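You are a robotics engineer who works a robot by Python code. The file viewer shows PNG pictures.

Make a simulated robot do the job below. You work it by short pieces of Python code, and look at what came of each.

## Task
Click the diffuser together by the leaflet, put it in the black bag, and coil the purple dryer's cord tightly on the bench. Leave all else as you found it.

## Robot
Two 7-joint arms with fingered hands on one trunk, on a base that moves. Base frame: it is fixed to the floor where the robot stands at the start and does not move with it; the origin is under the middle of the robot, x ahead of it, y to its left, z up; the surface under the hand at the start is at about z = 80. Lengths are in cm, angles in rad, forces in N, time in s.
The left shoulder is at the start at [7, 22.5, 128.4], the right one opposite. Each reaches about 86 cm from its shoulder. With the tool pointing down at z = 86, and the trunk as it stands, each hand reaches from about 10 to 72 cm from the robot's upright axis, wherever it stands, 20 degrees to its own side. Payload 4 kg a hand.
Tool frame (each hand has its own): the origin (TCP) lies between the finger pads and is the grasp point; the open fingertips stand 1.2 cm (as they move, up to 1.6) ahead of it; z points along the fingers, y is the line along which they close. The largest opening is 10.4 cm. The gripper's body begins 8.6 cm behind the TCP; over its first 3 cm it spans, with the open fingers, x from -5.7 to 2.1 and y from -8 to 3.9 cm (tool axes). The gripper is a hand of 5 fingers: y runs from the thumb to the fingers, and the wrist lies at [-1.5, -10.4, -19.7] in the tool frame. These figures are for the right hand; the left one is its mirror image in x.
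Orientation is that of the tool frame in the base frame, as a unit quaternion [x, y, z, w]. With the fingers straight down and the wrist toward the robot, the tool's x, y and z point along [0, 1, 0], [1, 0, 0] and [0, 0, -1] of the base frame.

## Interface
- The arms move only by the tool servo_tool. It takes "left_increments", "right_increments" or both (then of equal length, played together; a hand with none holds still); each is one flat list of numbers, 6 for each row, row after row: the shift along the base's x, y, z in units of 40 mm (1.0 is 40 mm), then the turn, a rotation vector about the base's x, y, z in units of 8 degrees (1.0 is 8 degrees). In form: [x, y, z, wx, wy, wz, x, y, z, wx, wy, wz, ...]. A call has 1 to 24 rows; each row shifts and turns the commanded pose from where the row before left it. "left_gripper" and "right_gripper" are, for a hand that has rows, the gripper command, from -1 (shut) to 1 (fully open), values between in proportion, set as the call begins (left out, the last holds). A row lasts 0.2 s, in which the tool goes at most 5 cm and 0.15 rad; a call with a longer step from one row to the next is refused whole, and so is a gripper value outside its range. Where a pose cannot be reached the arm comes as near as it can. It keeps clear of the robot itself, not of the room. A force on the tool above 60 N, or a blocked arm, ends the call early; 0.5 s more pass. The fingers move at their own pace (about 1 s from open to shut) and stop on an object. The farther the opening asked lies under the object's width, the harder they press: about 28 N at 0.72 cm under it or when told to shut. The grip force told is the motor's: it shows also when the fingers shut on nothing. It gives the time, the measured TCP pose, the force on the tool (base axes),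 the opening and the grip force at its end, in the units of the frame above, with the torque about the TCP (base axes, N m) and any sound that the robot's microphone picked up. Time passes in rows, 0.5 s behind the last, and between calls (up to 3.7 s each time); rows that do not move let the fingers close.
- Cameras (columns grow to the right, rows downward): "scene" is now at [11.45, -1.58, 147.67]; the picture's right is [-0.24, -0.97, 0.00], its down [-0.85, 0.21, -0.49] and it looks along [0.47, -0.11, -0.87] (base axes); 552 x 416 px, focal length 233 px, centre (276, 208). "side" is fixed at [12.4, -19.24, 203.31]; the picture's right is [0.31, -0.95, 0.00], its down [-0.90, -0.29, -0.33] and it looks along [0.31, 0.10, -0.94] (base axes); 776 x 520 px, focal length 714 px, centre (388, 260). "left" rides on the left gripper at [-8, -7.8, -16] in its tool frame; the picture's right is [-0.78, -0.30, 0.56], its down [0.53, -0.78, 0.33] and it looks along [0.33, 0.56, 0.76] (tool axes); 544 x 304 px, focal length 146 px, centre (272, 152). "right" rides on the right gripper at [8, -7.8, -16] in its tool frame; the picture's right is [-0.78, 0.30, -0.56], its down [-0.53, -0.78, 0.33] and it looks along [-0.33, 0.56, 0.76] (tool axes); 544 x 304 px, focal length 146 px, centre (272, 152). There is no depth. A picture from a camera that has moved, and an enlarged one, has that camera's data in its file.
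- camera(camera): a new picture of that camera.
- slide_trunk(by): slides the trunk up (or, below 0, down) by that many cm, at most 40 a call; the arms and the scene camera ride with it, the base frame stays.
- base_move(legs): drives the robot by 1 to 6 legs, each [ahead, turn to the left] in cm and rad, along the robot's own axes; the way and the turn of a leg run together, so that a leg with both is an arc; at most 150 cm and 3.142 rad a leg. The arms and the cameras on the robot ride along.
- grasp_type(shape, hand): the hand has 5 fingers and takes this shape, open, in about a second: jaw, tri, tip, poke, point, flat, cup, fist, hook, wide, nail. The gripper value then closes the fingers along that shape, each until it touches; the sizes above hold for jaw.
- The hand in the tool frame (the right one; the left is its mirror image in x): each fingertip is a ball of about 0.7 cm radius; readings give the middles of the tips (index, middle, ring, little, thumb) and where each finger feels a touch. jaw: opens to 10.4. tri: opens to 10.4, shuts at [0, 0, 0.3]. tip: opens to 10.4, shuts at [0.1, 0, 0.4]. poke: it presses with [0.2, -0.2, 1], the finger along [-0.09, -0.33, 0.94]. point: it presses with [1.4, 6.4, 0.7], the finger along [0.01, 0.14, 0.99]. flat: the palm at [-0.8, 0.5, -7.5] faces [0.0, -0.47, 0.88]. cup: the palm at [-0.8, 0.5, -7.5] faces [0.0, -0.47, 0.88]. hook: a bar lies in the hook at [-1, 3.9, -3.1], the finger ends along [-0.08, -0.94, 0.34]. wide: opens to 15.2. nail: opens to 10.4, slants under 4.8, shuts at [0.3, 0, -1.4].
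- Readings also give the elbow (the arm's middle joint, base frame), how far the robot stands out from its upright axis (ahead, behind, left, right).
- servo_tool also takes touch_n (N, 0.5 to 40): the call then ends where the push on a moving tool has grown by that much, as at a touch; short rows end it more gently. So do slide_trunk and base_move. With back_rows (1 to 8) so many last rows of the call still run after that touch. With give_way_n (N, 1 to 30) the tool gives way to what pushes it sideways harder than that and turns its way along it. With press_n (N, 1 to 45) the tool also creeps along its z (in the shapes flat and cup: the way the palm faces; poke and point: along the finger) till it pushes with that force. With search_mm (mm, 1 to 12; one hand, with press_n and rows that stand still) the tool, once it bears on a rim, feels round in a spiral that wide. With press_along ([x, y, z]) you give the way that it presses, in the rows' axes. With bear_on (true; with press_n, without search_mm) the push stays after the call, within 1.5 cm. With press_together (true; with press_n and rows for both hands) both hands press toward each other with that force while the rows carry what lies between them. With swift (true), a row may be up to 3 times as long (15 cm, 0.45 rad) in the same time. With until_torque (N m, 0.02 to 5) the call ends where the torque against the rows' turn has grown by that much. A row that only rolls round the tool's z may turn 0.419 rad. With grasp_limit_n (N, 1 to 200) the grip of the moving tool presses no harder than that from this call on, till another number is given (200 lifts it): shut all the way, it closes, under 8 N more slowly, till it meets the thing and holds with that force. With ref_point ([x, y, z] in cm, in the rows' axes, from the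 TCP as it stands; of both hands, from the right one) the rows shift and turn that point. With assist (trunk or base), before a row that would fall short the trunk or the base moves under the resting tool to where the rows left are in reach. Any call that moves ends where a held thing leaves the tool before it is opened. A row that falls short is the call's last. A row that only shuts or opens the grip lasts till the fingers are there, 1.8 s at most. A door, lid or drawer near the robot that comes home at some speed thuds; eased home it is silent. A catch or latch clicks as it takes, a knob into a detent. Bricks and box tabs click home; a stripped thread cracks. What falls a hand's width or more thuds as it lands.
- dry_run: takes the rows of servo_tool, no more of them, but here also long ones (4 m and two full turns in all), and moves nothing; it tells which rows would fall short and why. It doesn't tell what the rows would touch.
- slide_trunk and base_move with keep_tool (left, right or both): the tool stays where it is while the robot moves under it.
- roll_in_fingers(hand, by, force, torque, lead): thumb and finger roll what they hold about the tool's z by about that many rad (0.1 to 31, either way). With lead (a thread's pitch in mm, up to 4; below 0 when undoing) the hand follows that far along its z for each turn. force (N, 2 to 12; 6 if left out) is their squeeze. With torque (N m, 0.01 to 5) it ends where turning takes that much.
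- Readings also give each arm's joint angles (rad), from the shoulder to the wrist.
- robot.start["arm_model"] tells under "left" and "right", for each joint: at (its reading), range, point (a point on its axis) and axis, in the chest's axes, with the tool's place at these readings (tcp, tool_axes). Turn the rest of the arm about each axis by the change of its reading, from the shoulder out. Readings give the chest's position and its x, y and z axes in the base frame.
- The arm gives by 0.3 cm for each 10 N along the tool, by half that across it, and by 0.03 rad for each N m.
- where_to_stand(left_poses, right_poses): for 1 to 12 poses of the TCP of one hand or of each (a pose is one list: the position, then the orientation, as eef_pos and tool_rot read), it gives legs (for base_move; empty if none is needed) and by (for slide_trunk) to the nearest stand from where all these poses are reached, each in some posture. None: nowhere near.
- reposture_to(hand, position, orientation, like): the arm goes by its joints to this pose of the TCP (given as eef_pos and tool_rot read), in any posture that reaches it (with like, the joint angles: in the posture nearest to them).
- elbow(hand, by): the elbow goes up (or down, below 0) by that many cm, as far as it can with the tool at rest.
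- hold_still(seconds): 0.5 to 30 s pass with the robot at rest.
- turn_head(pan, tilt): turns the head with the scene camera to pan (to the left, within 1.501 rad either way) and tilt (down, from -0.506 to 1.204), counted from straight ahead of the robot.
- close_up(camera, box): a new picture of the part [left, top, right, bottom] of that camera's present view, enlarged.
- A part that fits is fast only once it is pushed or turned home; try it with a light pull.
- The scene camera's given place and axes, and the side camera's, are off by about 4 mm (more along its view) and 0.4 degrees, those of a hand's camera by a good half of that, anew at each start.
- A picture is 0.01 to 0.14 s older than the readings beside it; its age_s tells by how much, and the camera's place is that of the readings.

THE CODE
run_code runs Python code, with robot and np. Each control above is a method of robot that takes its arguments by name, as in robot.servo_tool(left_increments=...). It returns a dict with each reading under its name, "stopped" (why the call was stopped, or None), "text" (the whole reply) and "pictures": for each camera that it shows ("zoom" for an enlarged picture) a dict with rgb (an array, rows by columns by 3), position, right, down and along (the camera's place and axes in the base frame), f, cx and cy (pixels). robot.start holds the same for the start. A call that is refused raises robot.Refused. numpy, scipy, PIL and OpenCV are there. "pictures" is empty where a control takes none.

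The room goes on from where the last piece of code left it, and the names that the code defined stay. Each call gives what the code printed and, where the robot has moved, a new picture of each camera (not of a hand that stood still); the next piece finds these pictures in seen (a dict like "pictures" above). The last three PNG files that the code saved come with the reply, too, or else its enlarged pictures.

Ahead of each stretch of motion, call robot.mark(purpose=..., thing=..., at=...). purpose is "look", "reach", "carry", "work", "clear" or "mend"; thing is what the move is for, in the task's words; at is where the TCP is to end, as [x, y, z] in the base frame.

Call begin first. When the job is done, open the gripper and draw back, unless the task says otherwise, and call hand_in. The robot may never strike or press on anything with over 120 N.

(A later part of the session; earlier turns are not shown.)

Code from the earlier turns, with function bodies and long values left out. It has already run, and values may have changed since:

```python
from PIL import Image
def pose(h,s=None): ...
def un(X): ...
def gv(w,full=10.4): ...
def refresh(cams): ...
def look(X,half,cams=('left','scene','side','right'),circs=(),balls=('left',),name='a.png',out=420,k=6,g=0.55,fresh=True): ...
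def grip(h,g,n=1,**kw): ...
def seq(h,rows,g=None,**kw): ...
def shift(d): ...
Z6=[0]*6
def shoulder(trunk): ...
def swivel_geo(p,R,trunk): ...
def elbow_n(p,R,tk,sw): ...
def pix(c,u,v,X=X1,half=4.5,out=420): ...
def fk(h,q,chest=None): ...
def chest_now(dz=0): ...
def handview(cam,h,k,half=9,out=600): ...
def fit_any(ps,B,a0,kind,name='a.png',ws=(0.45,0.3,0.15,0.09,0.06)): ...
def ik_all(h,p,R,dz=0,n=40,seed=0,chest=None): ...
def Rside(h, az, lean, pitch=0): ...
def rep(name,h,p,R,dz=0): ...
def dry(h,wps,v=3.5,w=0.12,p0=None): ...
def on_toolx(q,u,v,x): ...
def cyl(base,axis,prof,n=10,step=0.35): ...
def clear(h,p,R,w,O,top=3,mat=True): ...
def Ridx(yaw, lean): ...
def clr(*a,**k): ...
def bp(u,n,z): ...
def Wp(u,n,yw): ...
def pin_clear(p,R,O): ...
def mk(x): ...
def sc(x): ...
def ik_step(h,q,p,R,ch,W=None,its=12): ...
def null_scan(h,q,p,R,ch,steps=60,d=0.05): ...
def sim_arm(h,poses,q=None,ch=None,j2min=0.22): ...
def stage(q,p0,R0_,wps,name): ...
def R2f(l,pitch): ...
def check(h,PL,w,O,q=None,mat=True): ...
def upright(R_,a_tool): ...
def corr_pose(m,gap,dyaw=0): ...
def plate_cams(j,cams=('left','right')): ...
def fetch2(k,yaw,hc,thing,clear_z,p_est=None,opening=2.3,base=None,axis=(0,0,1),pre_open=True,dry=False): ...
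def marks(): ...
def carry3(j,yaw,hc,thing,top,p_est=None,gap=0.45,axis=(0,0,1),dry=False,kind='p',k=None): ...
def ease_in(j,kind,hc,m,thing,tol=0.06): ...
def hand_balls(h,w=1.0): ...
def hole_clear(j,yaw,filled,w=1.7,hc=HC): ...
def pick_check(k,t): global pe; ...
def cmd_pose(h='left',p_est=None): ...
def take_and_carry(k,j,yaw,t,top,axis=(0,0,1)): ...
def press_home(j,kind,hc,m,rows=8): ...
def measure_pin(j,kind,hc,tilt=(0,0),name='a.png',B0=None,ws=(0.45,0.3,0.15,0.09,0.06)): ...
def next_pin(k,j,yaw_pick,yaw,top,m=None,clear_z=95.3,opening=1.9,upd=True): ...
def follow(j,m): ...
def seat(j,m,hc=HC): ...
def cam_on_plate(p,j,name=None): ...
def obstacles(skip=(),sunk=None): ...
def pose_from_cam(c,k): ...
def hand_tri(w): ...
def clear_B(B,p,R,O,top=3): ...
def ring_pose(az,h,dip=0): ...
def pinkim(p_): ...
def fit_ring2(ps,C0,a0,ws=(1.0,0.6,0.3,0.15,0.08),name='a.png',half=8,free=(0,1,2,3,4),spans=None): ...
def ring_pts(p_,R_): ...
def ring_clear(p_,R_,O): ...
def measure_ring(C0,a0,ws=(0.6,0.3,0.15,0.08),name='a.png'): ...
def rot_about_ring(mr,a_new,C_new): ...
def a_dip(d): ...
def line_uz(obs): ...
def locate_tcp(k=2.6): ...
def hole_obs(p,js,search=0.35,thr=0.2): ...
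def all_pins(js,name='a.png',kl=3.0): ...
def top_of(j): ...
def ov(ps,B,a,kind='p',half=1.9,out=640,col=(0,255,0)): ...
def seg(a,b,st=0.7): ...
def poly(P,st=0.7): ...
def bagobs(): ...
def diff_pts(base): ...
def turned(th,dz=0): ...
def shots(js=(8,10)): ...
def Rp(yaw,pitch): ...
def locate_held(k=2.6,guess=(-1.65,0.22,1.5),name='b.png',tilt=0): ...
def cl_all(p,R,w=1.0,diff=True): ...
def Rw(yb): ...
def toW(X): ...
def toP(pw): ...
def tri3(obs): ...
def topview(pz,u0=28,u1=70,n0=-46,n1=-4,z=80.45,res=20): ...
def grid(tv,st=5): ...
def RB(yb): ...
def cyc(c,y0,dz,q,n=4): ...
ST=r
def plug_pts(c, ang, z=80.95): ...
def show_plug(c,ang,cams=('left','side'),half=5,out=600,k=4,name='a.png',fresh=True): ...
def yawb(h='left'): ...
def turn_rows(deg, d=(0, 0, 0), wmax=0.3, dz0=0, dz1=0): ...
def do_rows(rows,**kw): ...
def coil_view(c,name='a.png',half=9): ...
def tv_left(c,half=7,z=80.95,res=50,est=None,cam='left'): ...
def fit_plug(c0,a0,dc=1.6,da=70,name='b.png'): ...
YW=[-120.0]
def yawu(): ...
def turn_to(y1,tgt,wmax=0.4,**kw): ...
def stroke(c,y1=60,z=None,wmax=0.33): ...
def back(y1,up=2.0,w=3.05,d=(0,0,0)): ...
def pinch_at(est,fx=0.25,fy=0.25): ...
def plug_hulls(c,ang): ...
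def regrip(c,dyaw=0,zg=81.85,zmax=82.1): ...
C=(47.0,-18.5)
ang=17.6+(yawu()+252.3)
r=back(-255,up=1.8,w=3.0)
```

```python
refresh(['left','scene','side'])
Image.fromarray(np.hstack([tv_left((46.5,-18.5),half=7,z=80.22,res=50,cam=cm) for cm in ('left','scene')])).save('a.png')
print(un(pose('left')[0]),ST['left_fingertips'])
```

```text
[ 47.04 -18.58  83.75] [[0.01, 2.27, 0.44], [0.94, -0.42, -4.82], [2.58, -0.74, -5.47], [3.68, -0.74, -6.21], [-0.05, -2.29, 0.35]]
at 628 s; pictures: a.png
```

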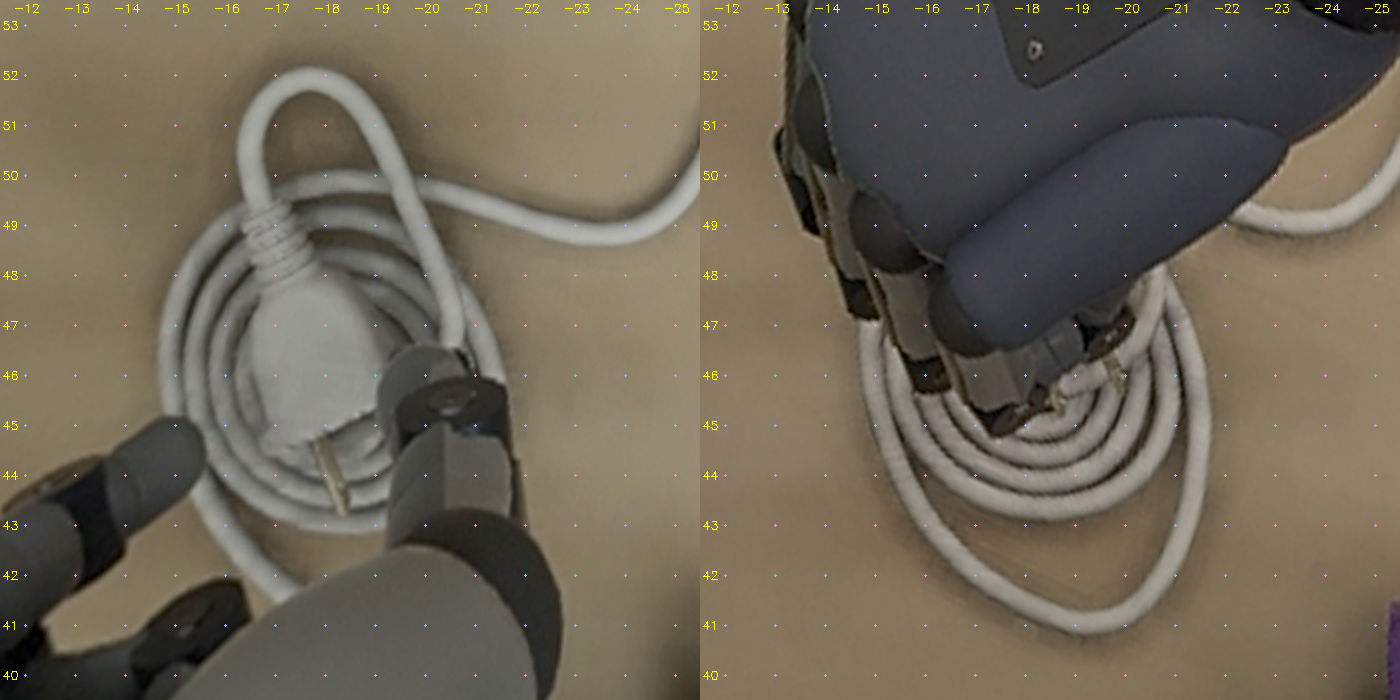

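```python
p,R=pose('left'); CC=(46.1,-18.1); d=bp(*CC,81.55)-p; dy=-263-yawu(); w=np.radians(dy)/np.radians(8)
robot.mark(purpose='reach',thing="the coil of the dryer's cord",at=list(map(float,bp(*CC,81.2))))
rows=[list(np.array([d[0],d[1],0])/8)+[0,0,w/2]]*2+[shift([0,0,d[2]*0.3]),shift([0,0,d[2]*0.4]),shift([0,0,d[2]*0.3])]+[shift([0,0,-0.17])]*4+[shift([0,0,0.1])]
r=seq('left',rows,g=gv(7.4),touch_n=3,back_rows=1); YW[0]=-263
print(un(pose('left')[0]),r['left_fingertips'])
Z=look(bp(*CC,80.7),6,cams=('left','right'),out=700,k=3.5,g=0.6,name='a.png')
```

```text
left t 631.3 pos [ 41.02 -27.87  81.16] rpy [ 0.1   0.35 84.38] F [-0.1, 0.6, 0.7] M [0.02, 0.01, -0.01] w 7.35 grip 0.1 elbow(un) [ 48.07 -11.47 126.89]
   >> left joints allow a turn about the tool's z of: [1.571, -6.283] | stops so far: 1 | stopped in row 10 (left hand): the force on the tool changed by as much as was asked; the commanded pose now lies on the row's line, as far along as the tool got
   STOPPED: stopped in row 10 (left hand): the force on the tool changed by as much as was asked; the commanded pose now lies on the row's line, as far along as the tool got
[ 46.14 -18.17  81.16] [[-0.04, 4.4, 0.4], [0.94, -0.42, -4.82], [2.58, -0.74, -5.47], [3.68, -0.74, -6.21], [0.01, -4.44, 0.33]]
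at 631 s; pictures: scene, left, side, a.png
```

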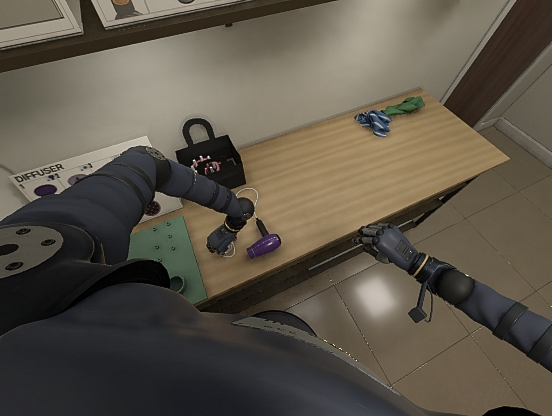

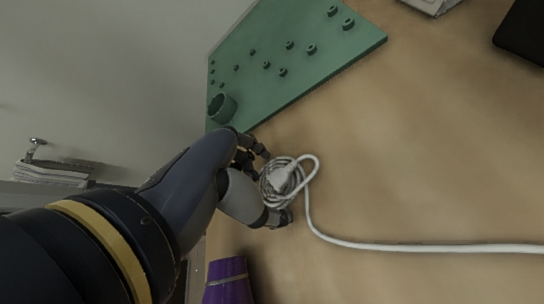

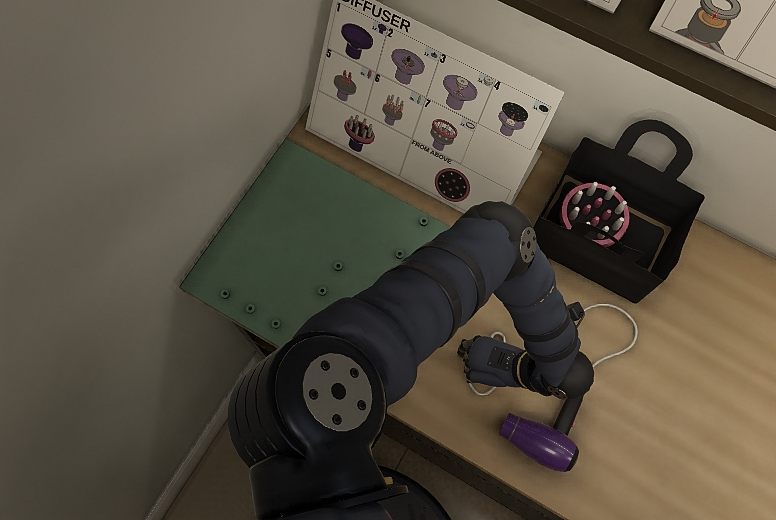

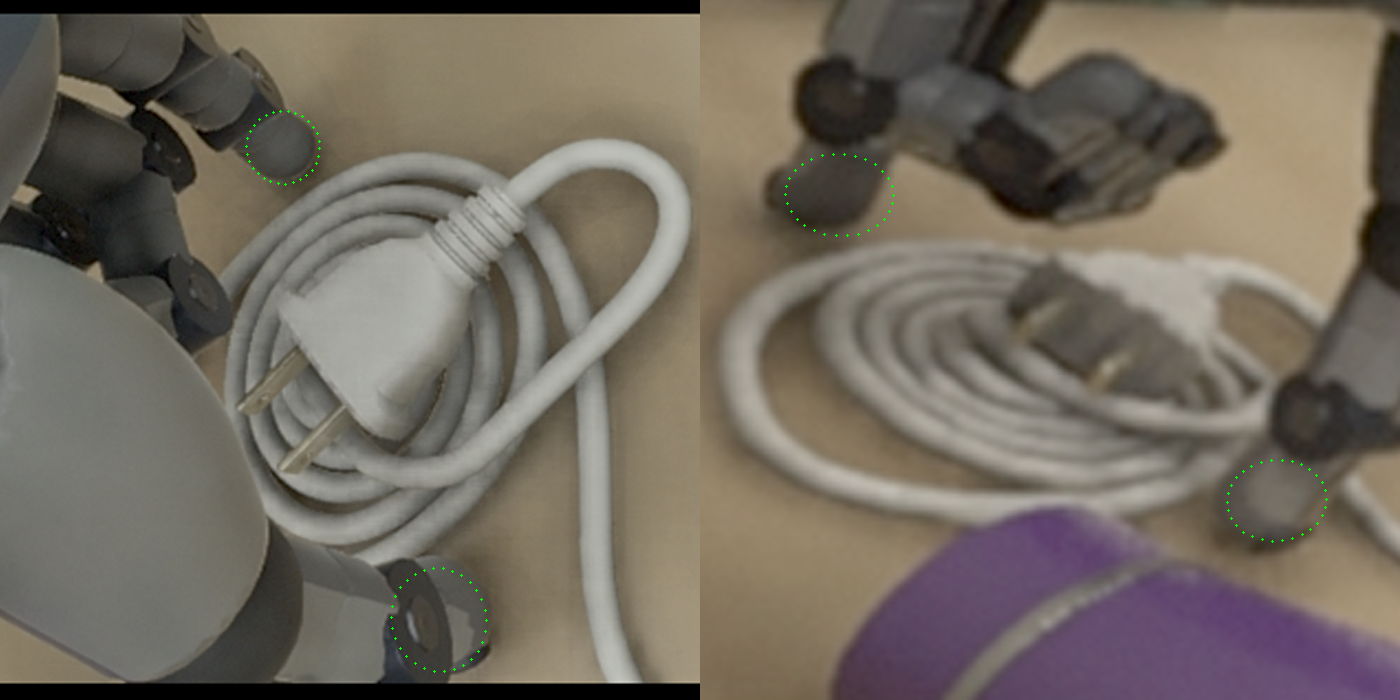

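```python
r=grip('left',gv(5.5),n=2,grasp_limit_n=2)
print(r['left_fingertips'])
Z=look(bp(*CC,80.7),6,cams=('left','right'),out=700,k=3.5,g=0.6,name='a.png')
```

```text
left t 632.8 pos [ 41.04 -27.85  81.18] rpy [ 0.1   0.23 84.38] F [0.3, 1.2, 1.4] M [0.0, 0.0, 0.01] w 6.05 grip 1.8 elbow(un) [ 48.07 -11.47 126.89]
   >> left_mean force: [-0.03, 0.33, 0.72] | left_touch: [[-0.31, 4.08, 1.15], -, -, -, -] | right_mean force: [-0.1, -0.11, -0.05] | left joints allow a turn about the tool's z of: [1.571, -6.283] | stops so far: 1
[[-0.05, 3.76, 0.45], [0.79, -0.42, -5.06], [2.49, -0.71, -5.94], [3.54, -0.72, -6.47], [-0.08, -3.68, 0.31]]
at 633 s; pictures: scene, left, side, a.png
```

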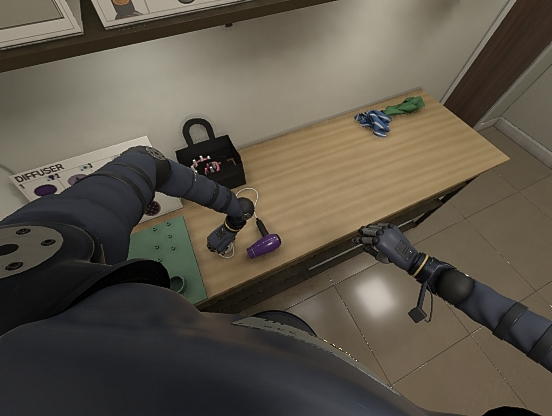

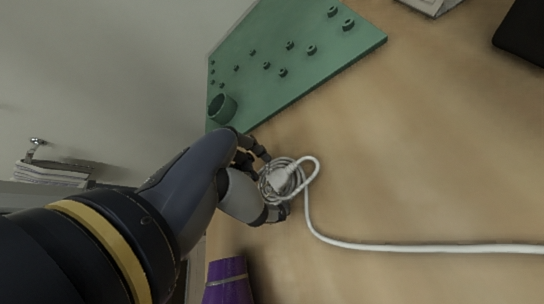

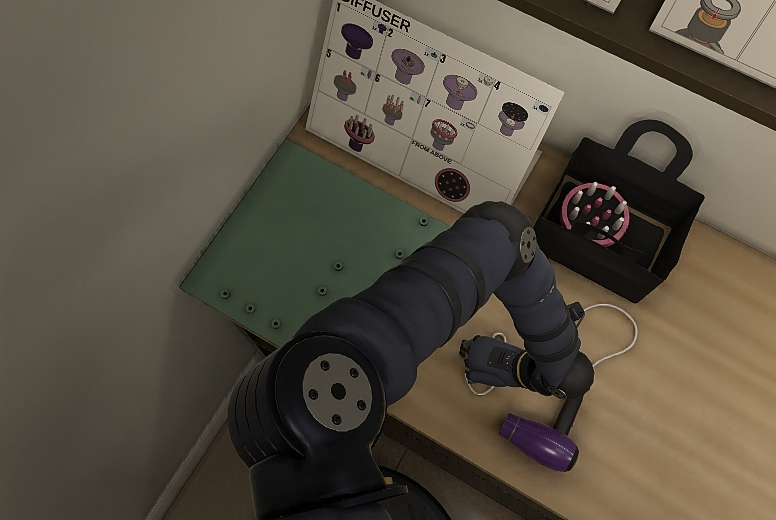

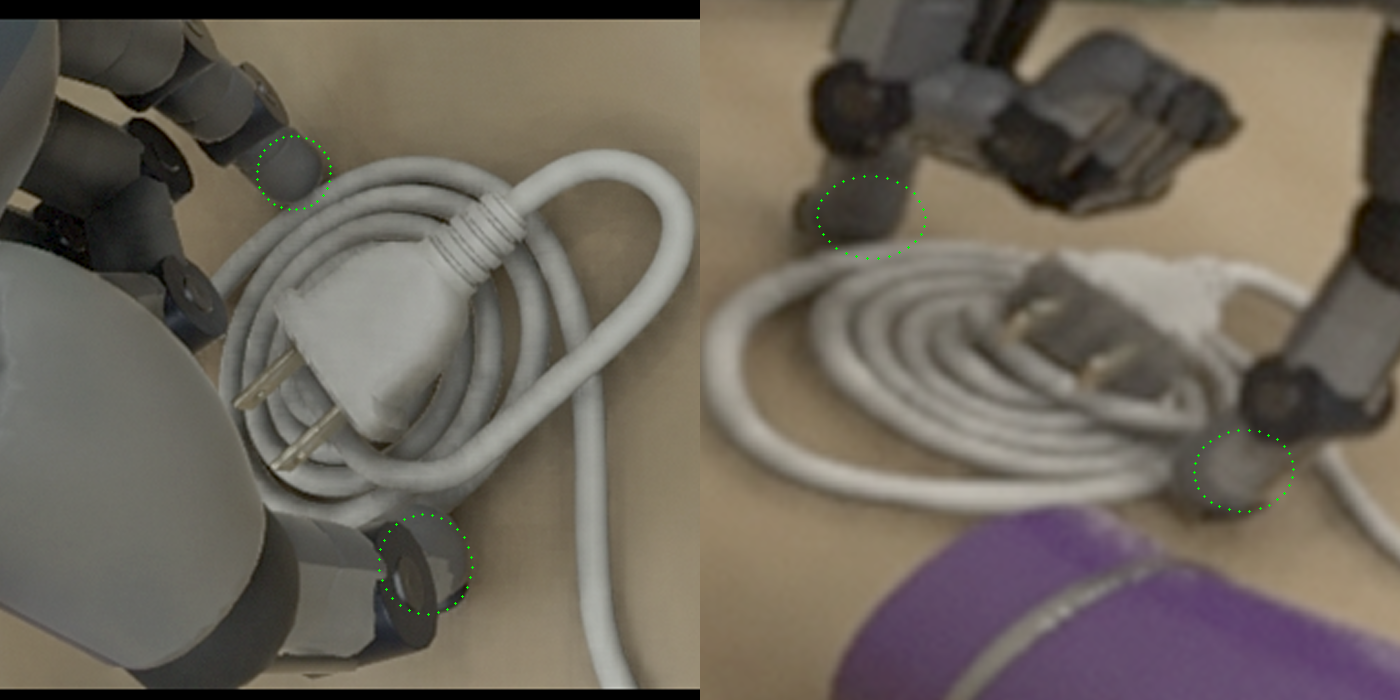

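```python
r=seq('left',[shift([0,0,0.08]),Z6],g=gv(5.3),grasp_limit_n=2.6)
print(r['left_fingertips'])
Z=look(bp(*CC,80.7),6,cams=('left','right'),out=600,k=3.5,g=0.6,name='b.png')
zc=pose('left')[0][2]
r=stroke(CC,-190,z=zc,wmax=0.25); coil_view(CC,half=10)
```

```text
left t 633.7 pos [ 41.   -27.85  81.19] rpy [ 0.1   0.23 84.38] F [0.0, 0.3, 1.2] M [0.05, -0.01, -0.03] w 5.87 grip 2.7 elbow(un) [ 48.07 -11.47 126.89]
   >> left_touch: [[-0.25, 3.91, 1.23], -, -, -, -] | left joints allow a turn about the tool's z of: [1.571, -6.283] | stops so far: 1
[[-0.03, 3.67, 0.43], [0.73, -0.43, -5.2], [2.49, -0.65, -6.06], [3.55, -0.68, -6.57], [0.07, -3.6, 0.31]]
left t 635.9 pos [ 40.99 -27.6   81.18] rpy [ -0.06  -0.1  157.57] F [0.7, -0.2, 0.2] M [0.0, -0.05, -0.07] w 5.72 grip 2.7 elbow(un) [ 47.37  -4.4  125.66]
   >> left_touch: [[-0.31, 3.89, 1.17], -, -, -, -] | left joints allow a turn about the tool's z of: [2.793, -6.283] | stops so far: 1
yaw -190 [0.801, 0.731, -1.78, 1.0, -1.136, 1.117, 0.63]
at 636 s; pictures: scene, left, side, b.png, a.png
```

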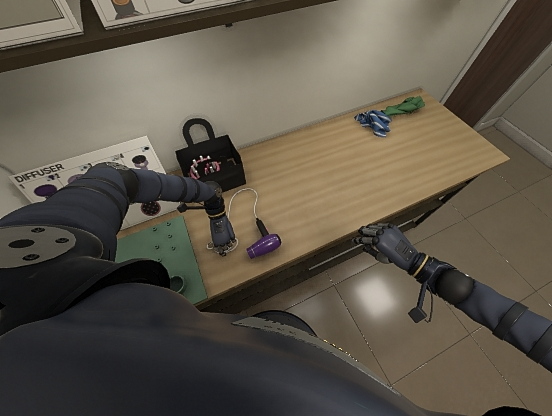

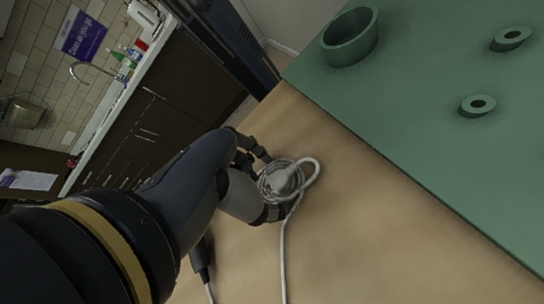

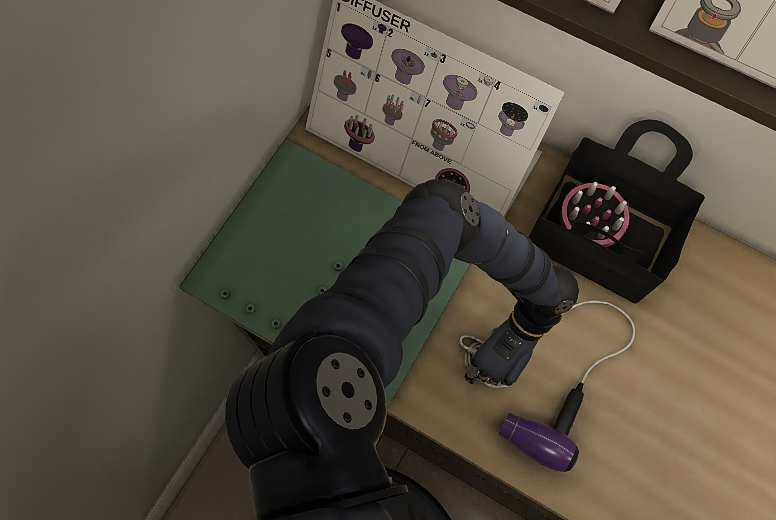

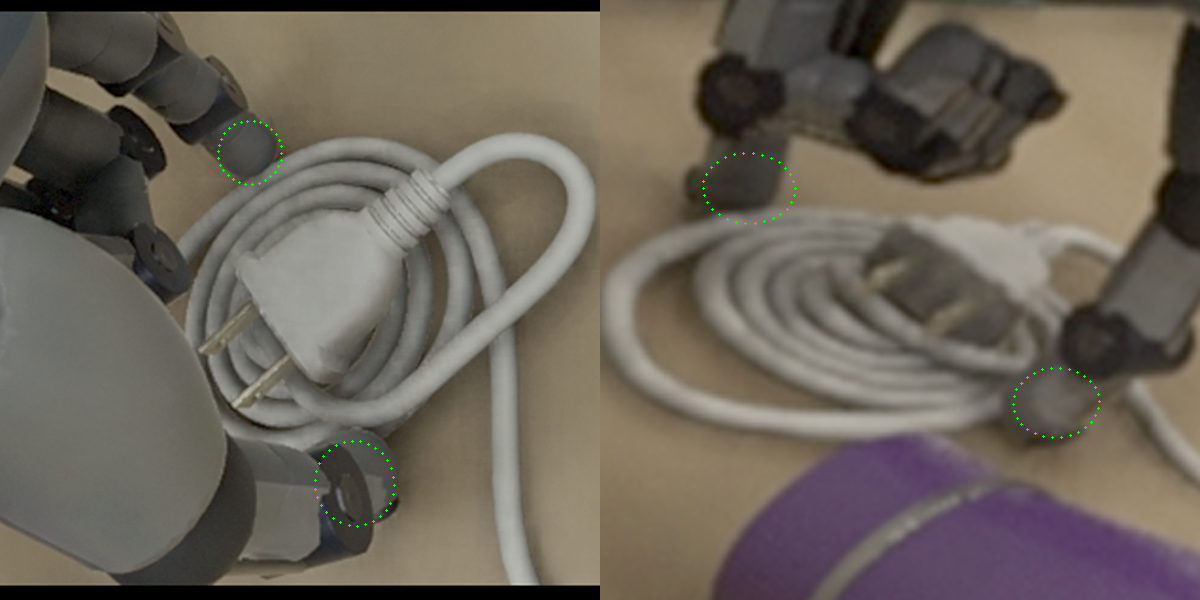

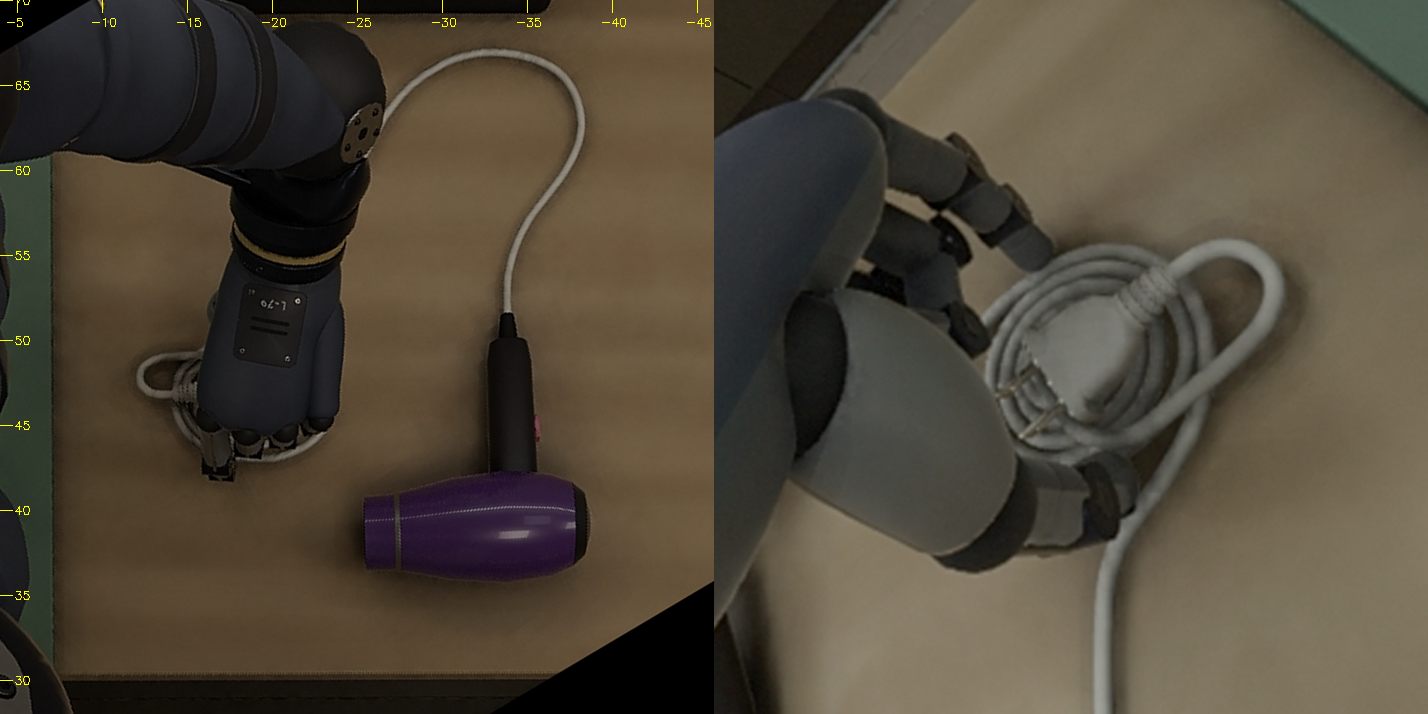

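```python
CC=(47.5,-20.0); r=stroke(CC,-20,z=81.22,wmax=0.28); coil_view(CC,half=11)
```

```text
left t 639.0 pos [ 41.88 -29.93  81.28] rpy [  0.11   0.2  -33.03] F [0.8, 1.1, 2.2] M [0.02, 0.03, -0.05] w 5.41 grip 2.7 elbow(un) [ 39.6    8.48 121.21]
   >> left joints allow a turn about the tool's z of: [5.76, -3.491] | stops so far: 1
yaw -20 [0.122, 0.867, -1.136, 1.606, -0.248, -0.913, 1.834]
at 639 s; pictures: scene, left, side, a.png
```

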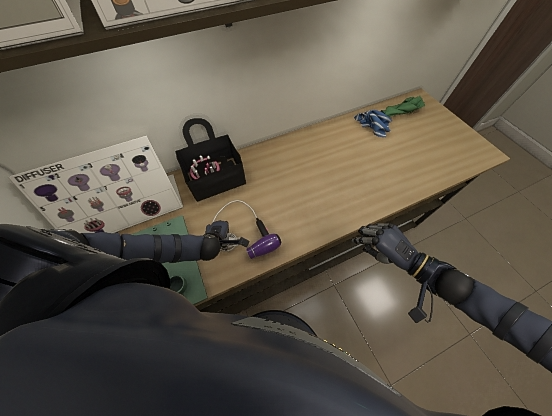

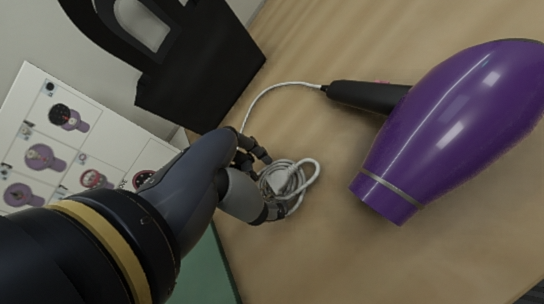

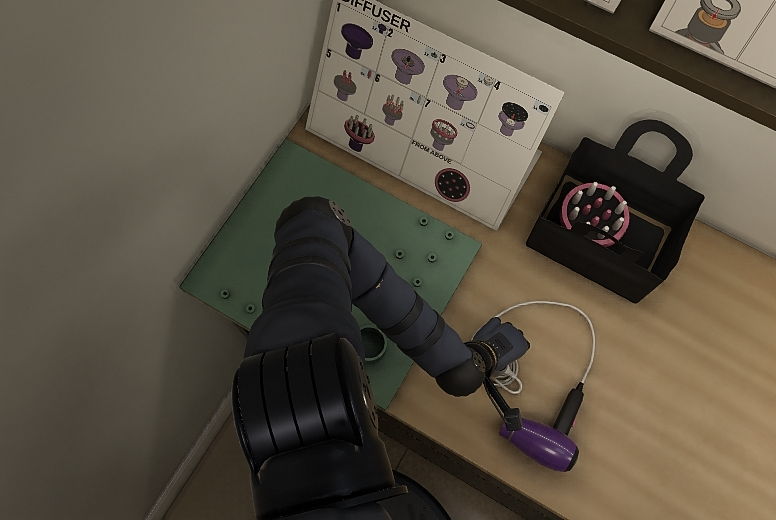

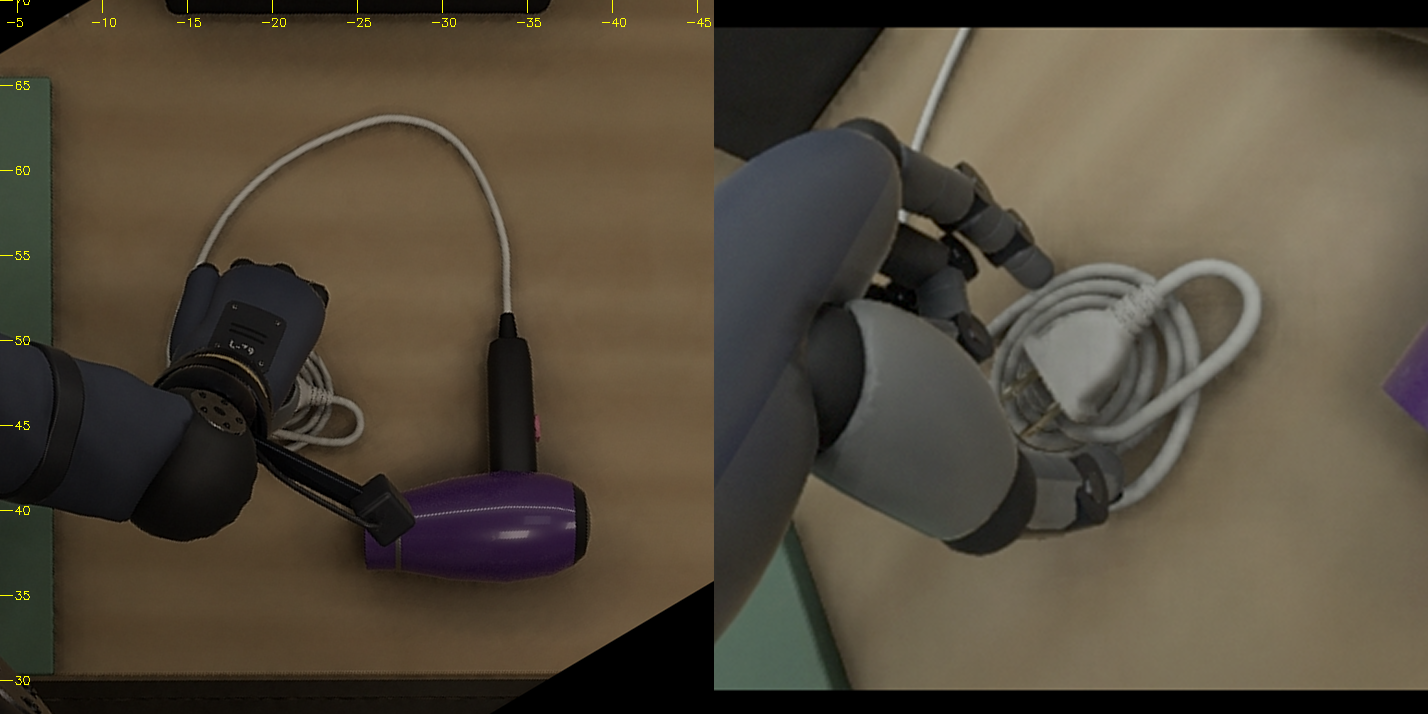

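```python
CC=(50.3,-24.3)
r=stroke(CC,135,z=81.25,wmax=0.28)
if r is None: r=stroke(CC,122,z=81.25,wmax=0.28)
coil_view(CC,half=12)
Z=look(bp(52,-26,80.7),11,cams=('right','scene'),out=700,k=3.5,g=0.6,name='b.png',balls=())
```

```text
left t 642.3 pos [ 43.78 -34.82  81.31] rpy [  0.1    0.33 122.16] F [-1.4, 0.1, 2.2] M [-0.04, -0.02, -0.03] w 5.33 grip 1.3 elbow(un) [ 35.07 -16.73 116.11]
   >> left joints allow a turn about the tool's z of: [6.283, 0.0] | stops so far: 1
yaw 135 [0.518, 0.086, 0.098, 0.599, -0.059, -1.758, 3.007]
at 642 s; pictures: scene, left, side, a.png, b.png
```

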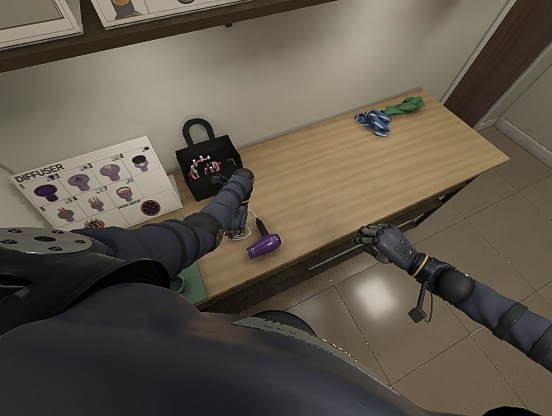

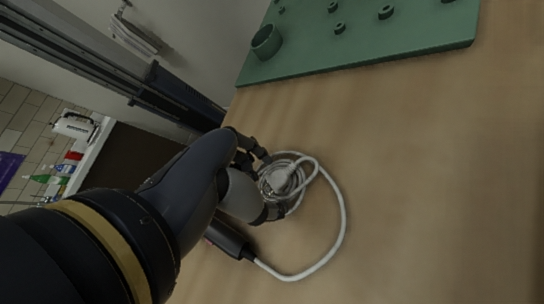

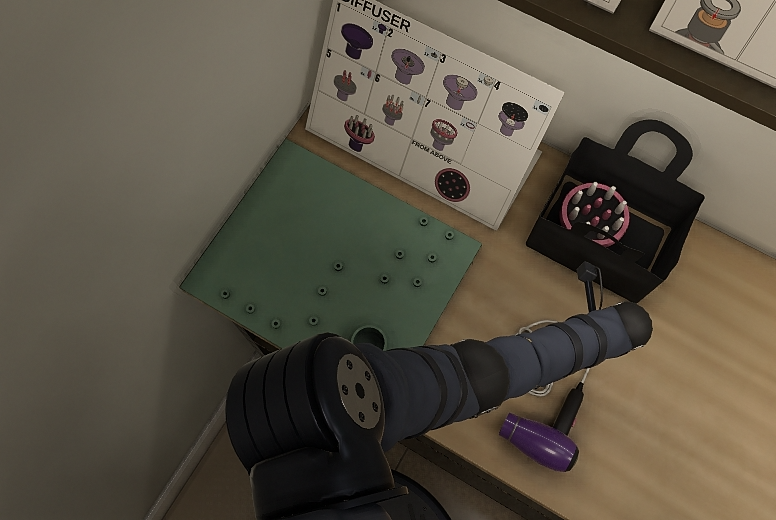

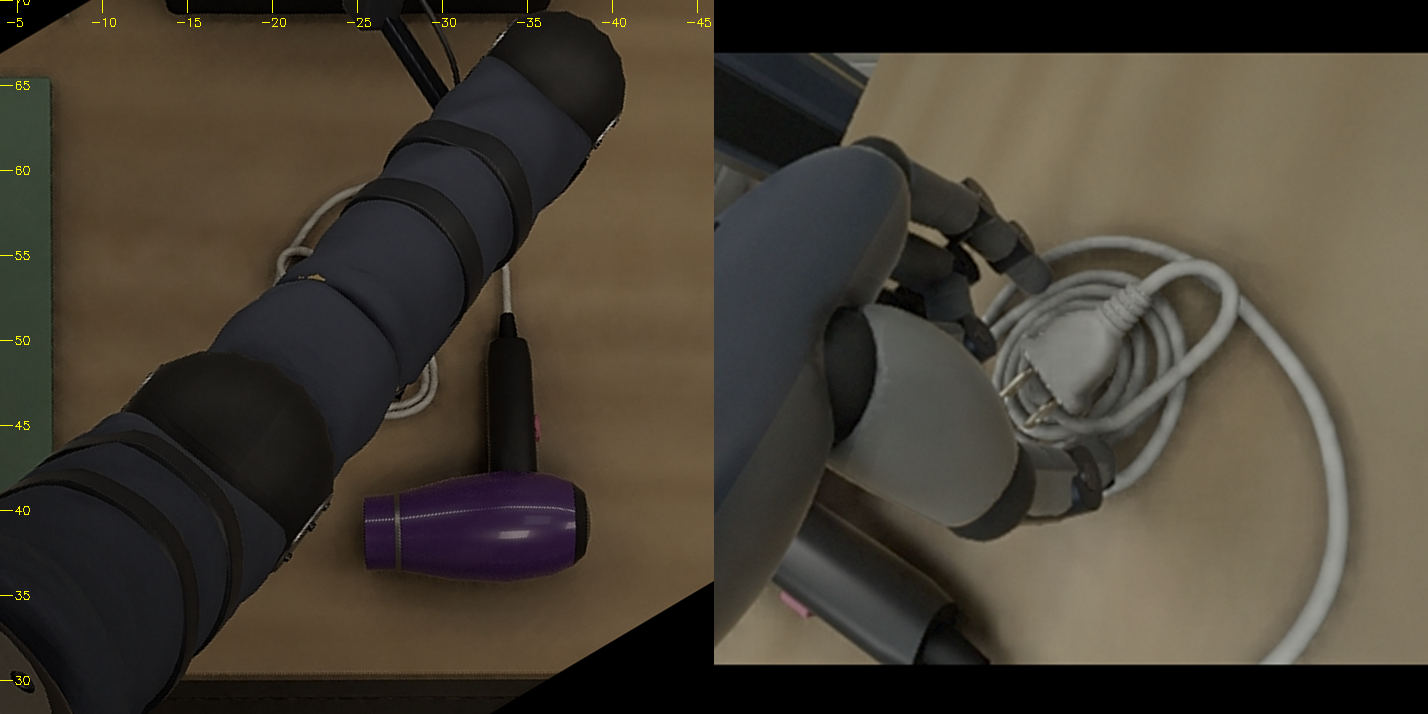

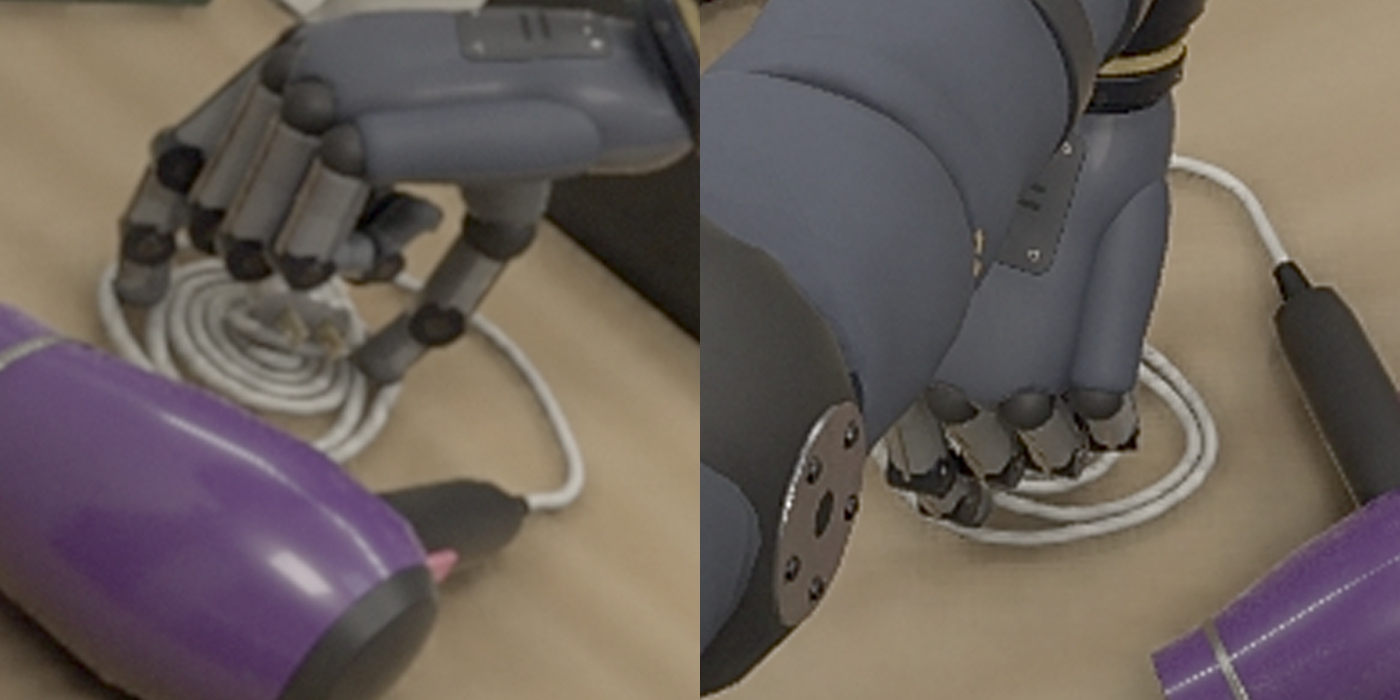

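```python
r=back(-45,up=2.3,w=6.0)
coil_view(CC,half=12)
Image.fromarray(np.hstack([tv_left((52,-26),half=10,z=80.22,res=40,cam=cm) for cm in ('left',)])).save('b.png')
```

```text
left t 646.2 pos [ 43.83 -34.92  83.49] rpy [  0.06   0.22 -57.59] F [0.2, -0.5, 1.1] M [0.0, -0.02, -0.01] w 5.96 grip 0.1 elbow(un) [ 40.18   8.56 121.92]
   >> left joints allow a turn about the tool's z of: [5.585, -3.316] | stops so far: 1
yaw -45 [0.133, 0.888, -0.977, 1.573, -0.045, -0.583, 1.246]
at 646 s; pictures: scene, left, side, a.png, b.png
```

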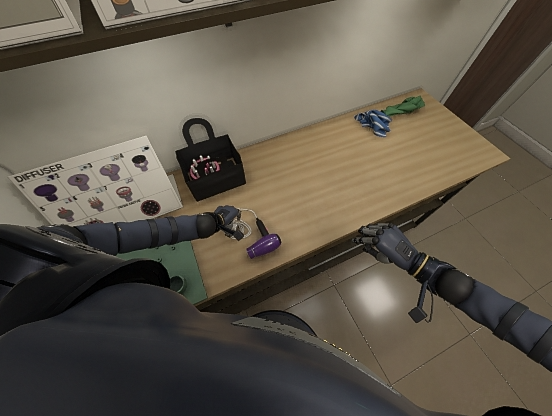

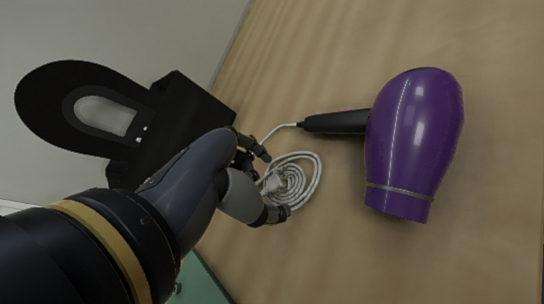

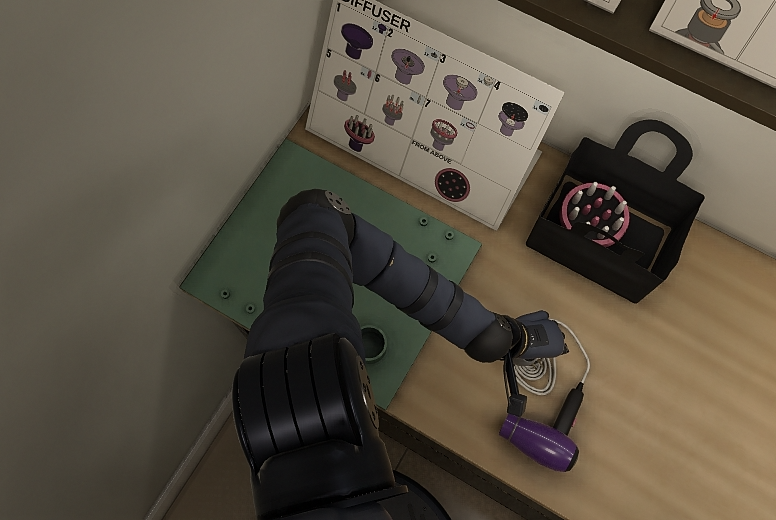

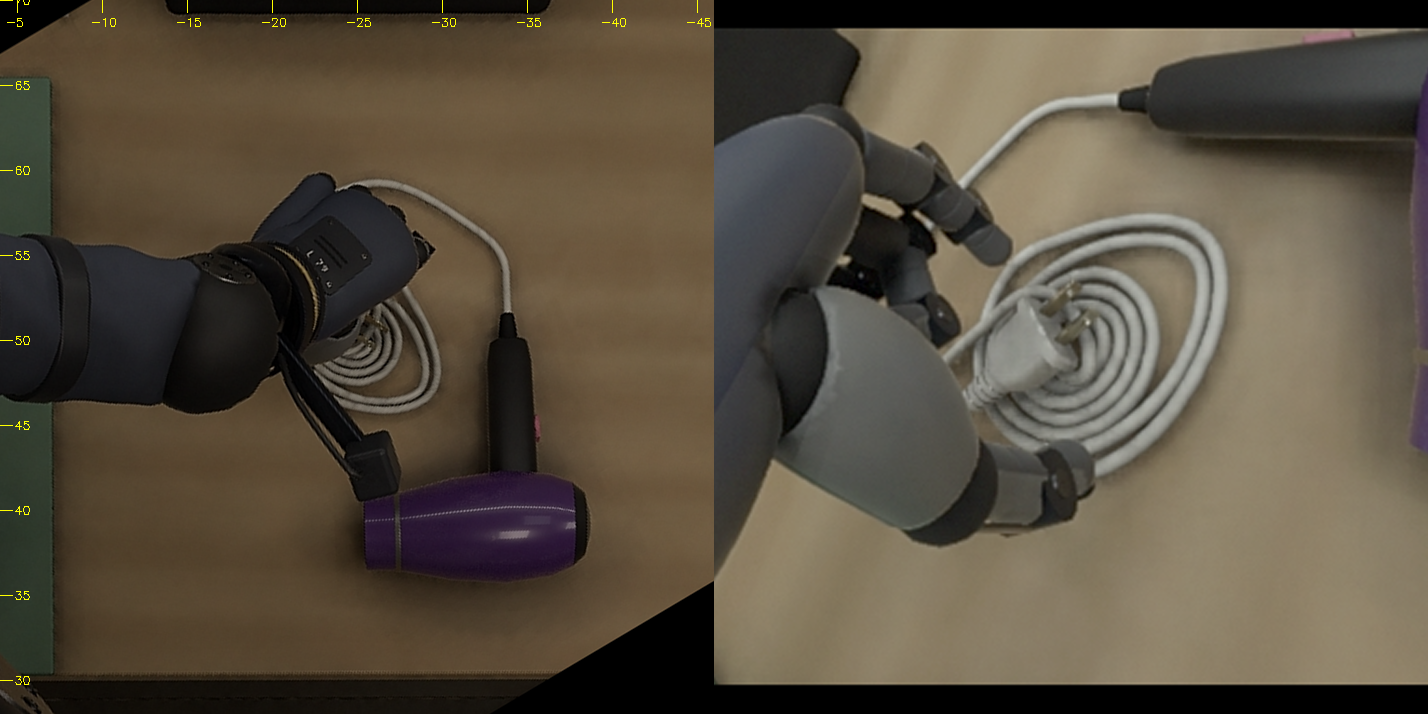

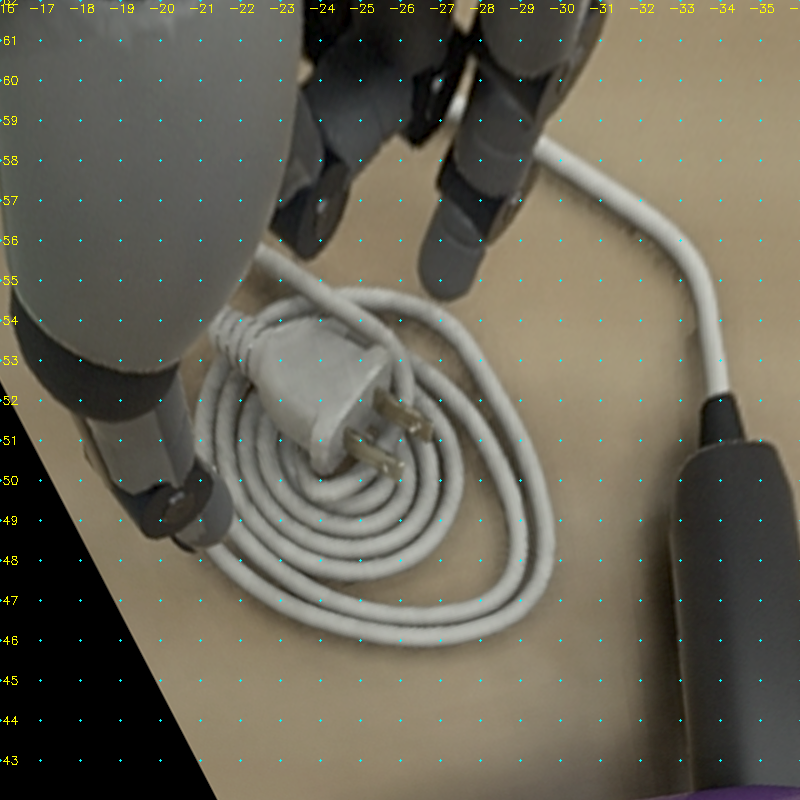

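```python
coil_view((50.7,-24.6),name='a.png',half=11)
im=tv_left((52.5,-26),half=9,z=80.3,res=45)
Image.fromarray(im).save('b.png')
refresh(['side','scene'])
Image.fromarray(robot.camera(camera='side')['pictures']['side']['rgb']).save('c.png')
print(pose('left')[0], yawu())
```

```text
[ 43.83 -34.92  83.49] -44.879506350457824
at 646 s; pictures: a.png, b.png, c.png
```

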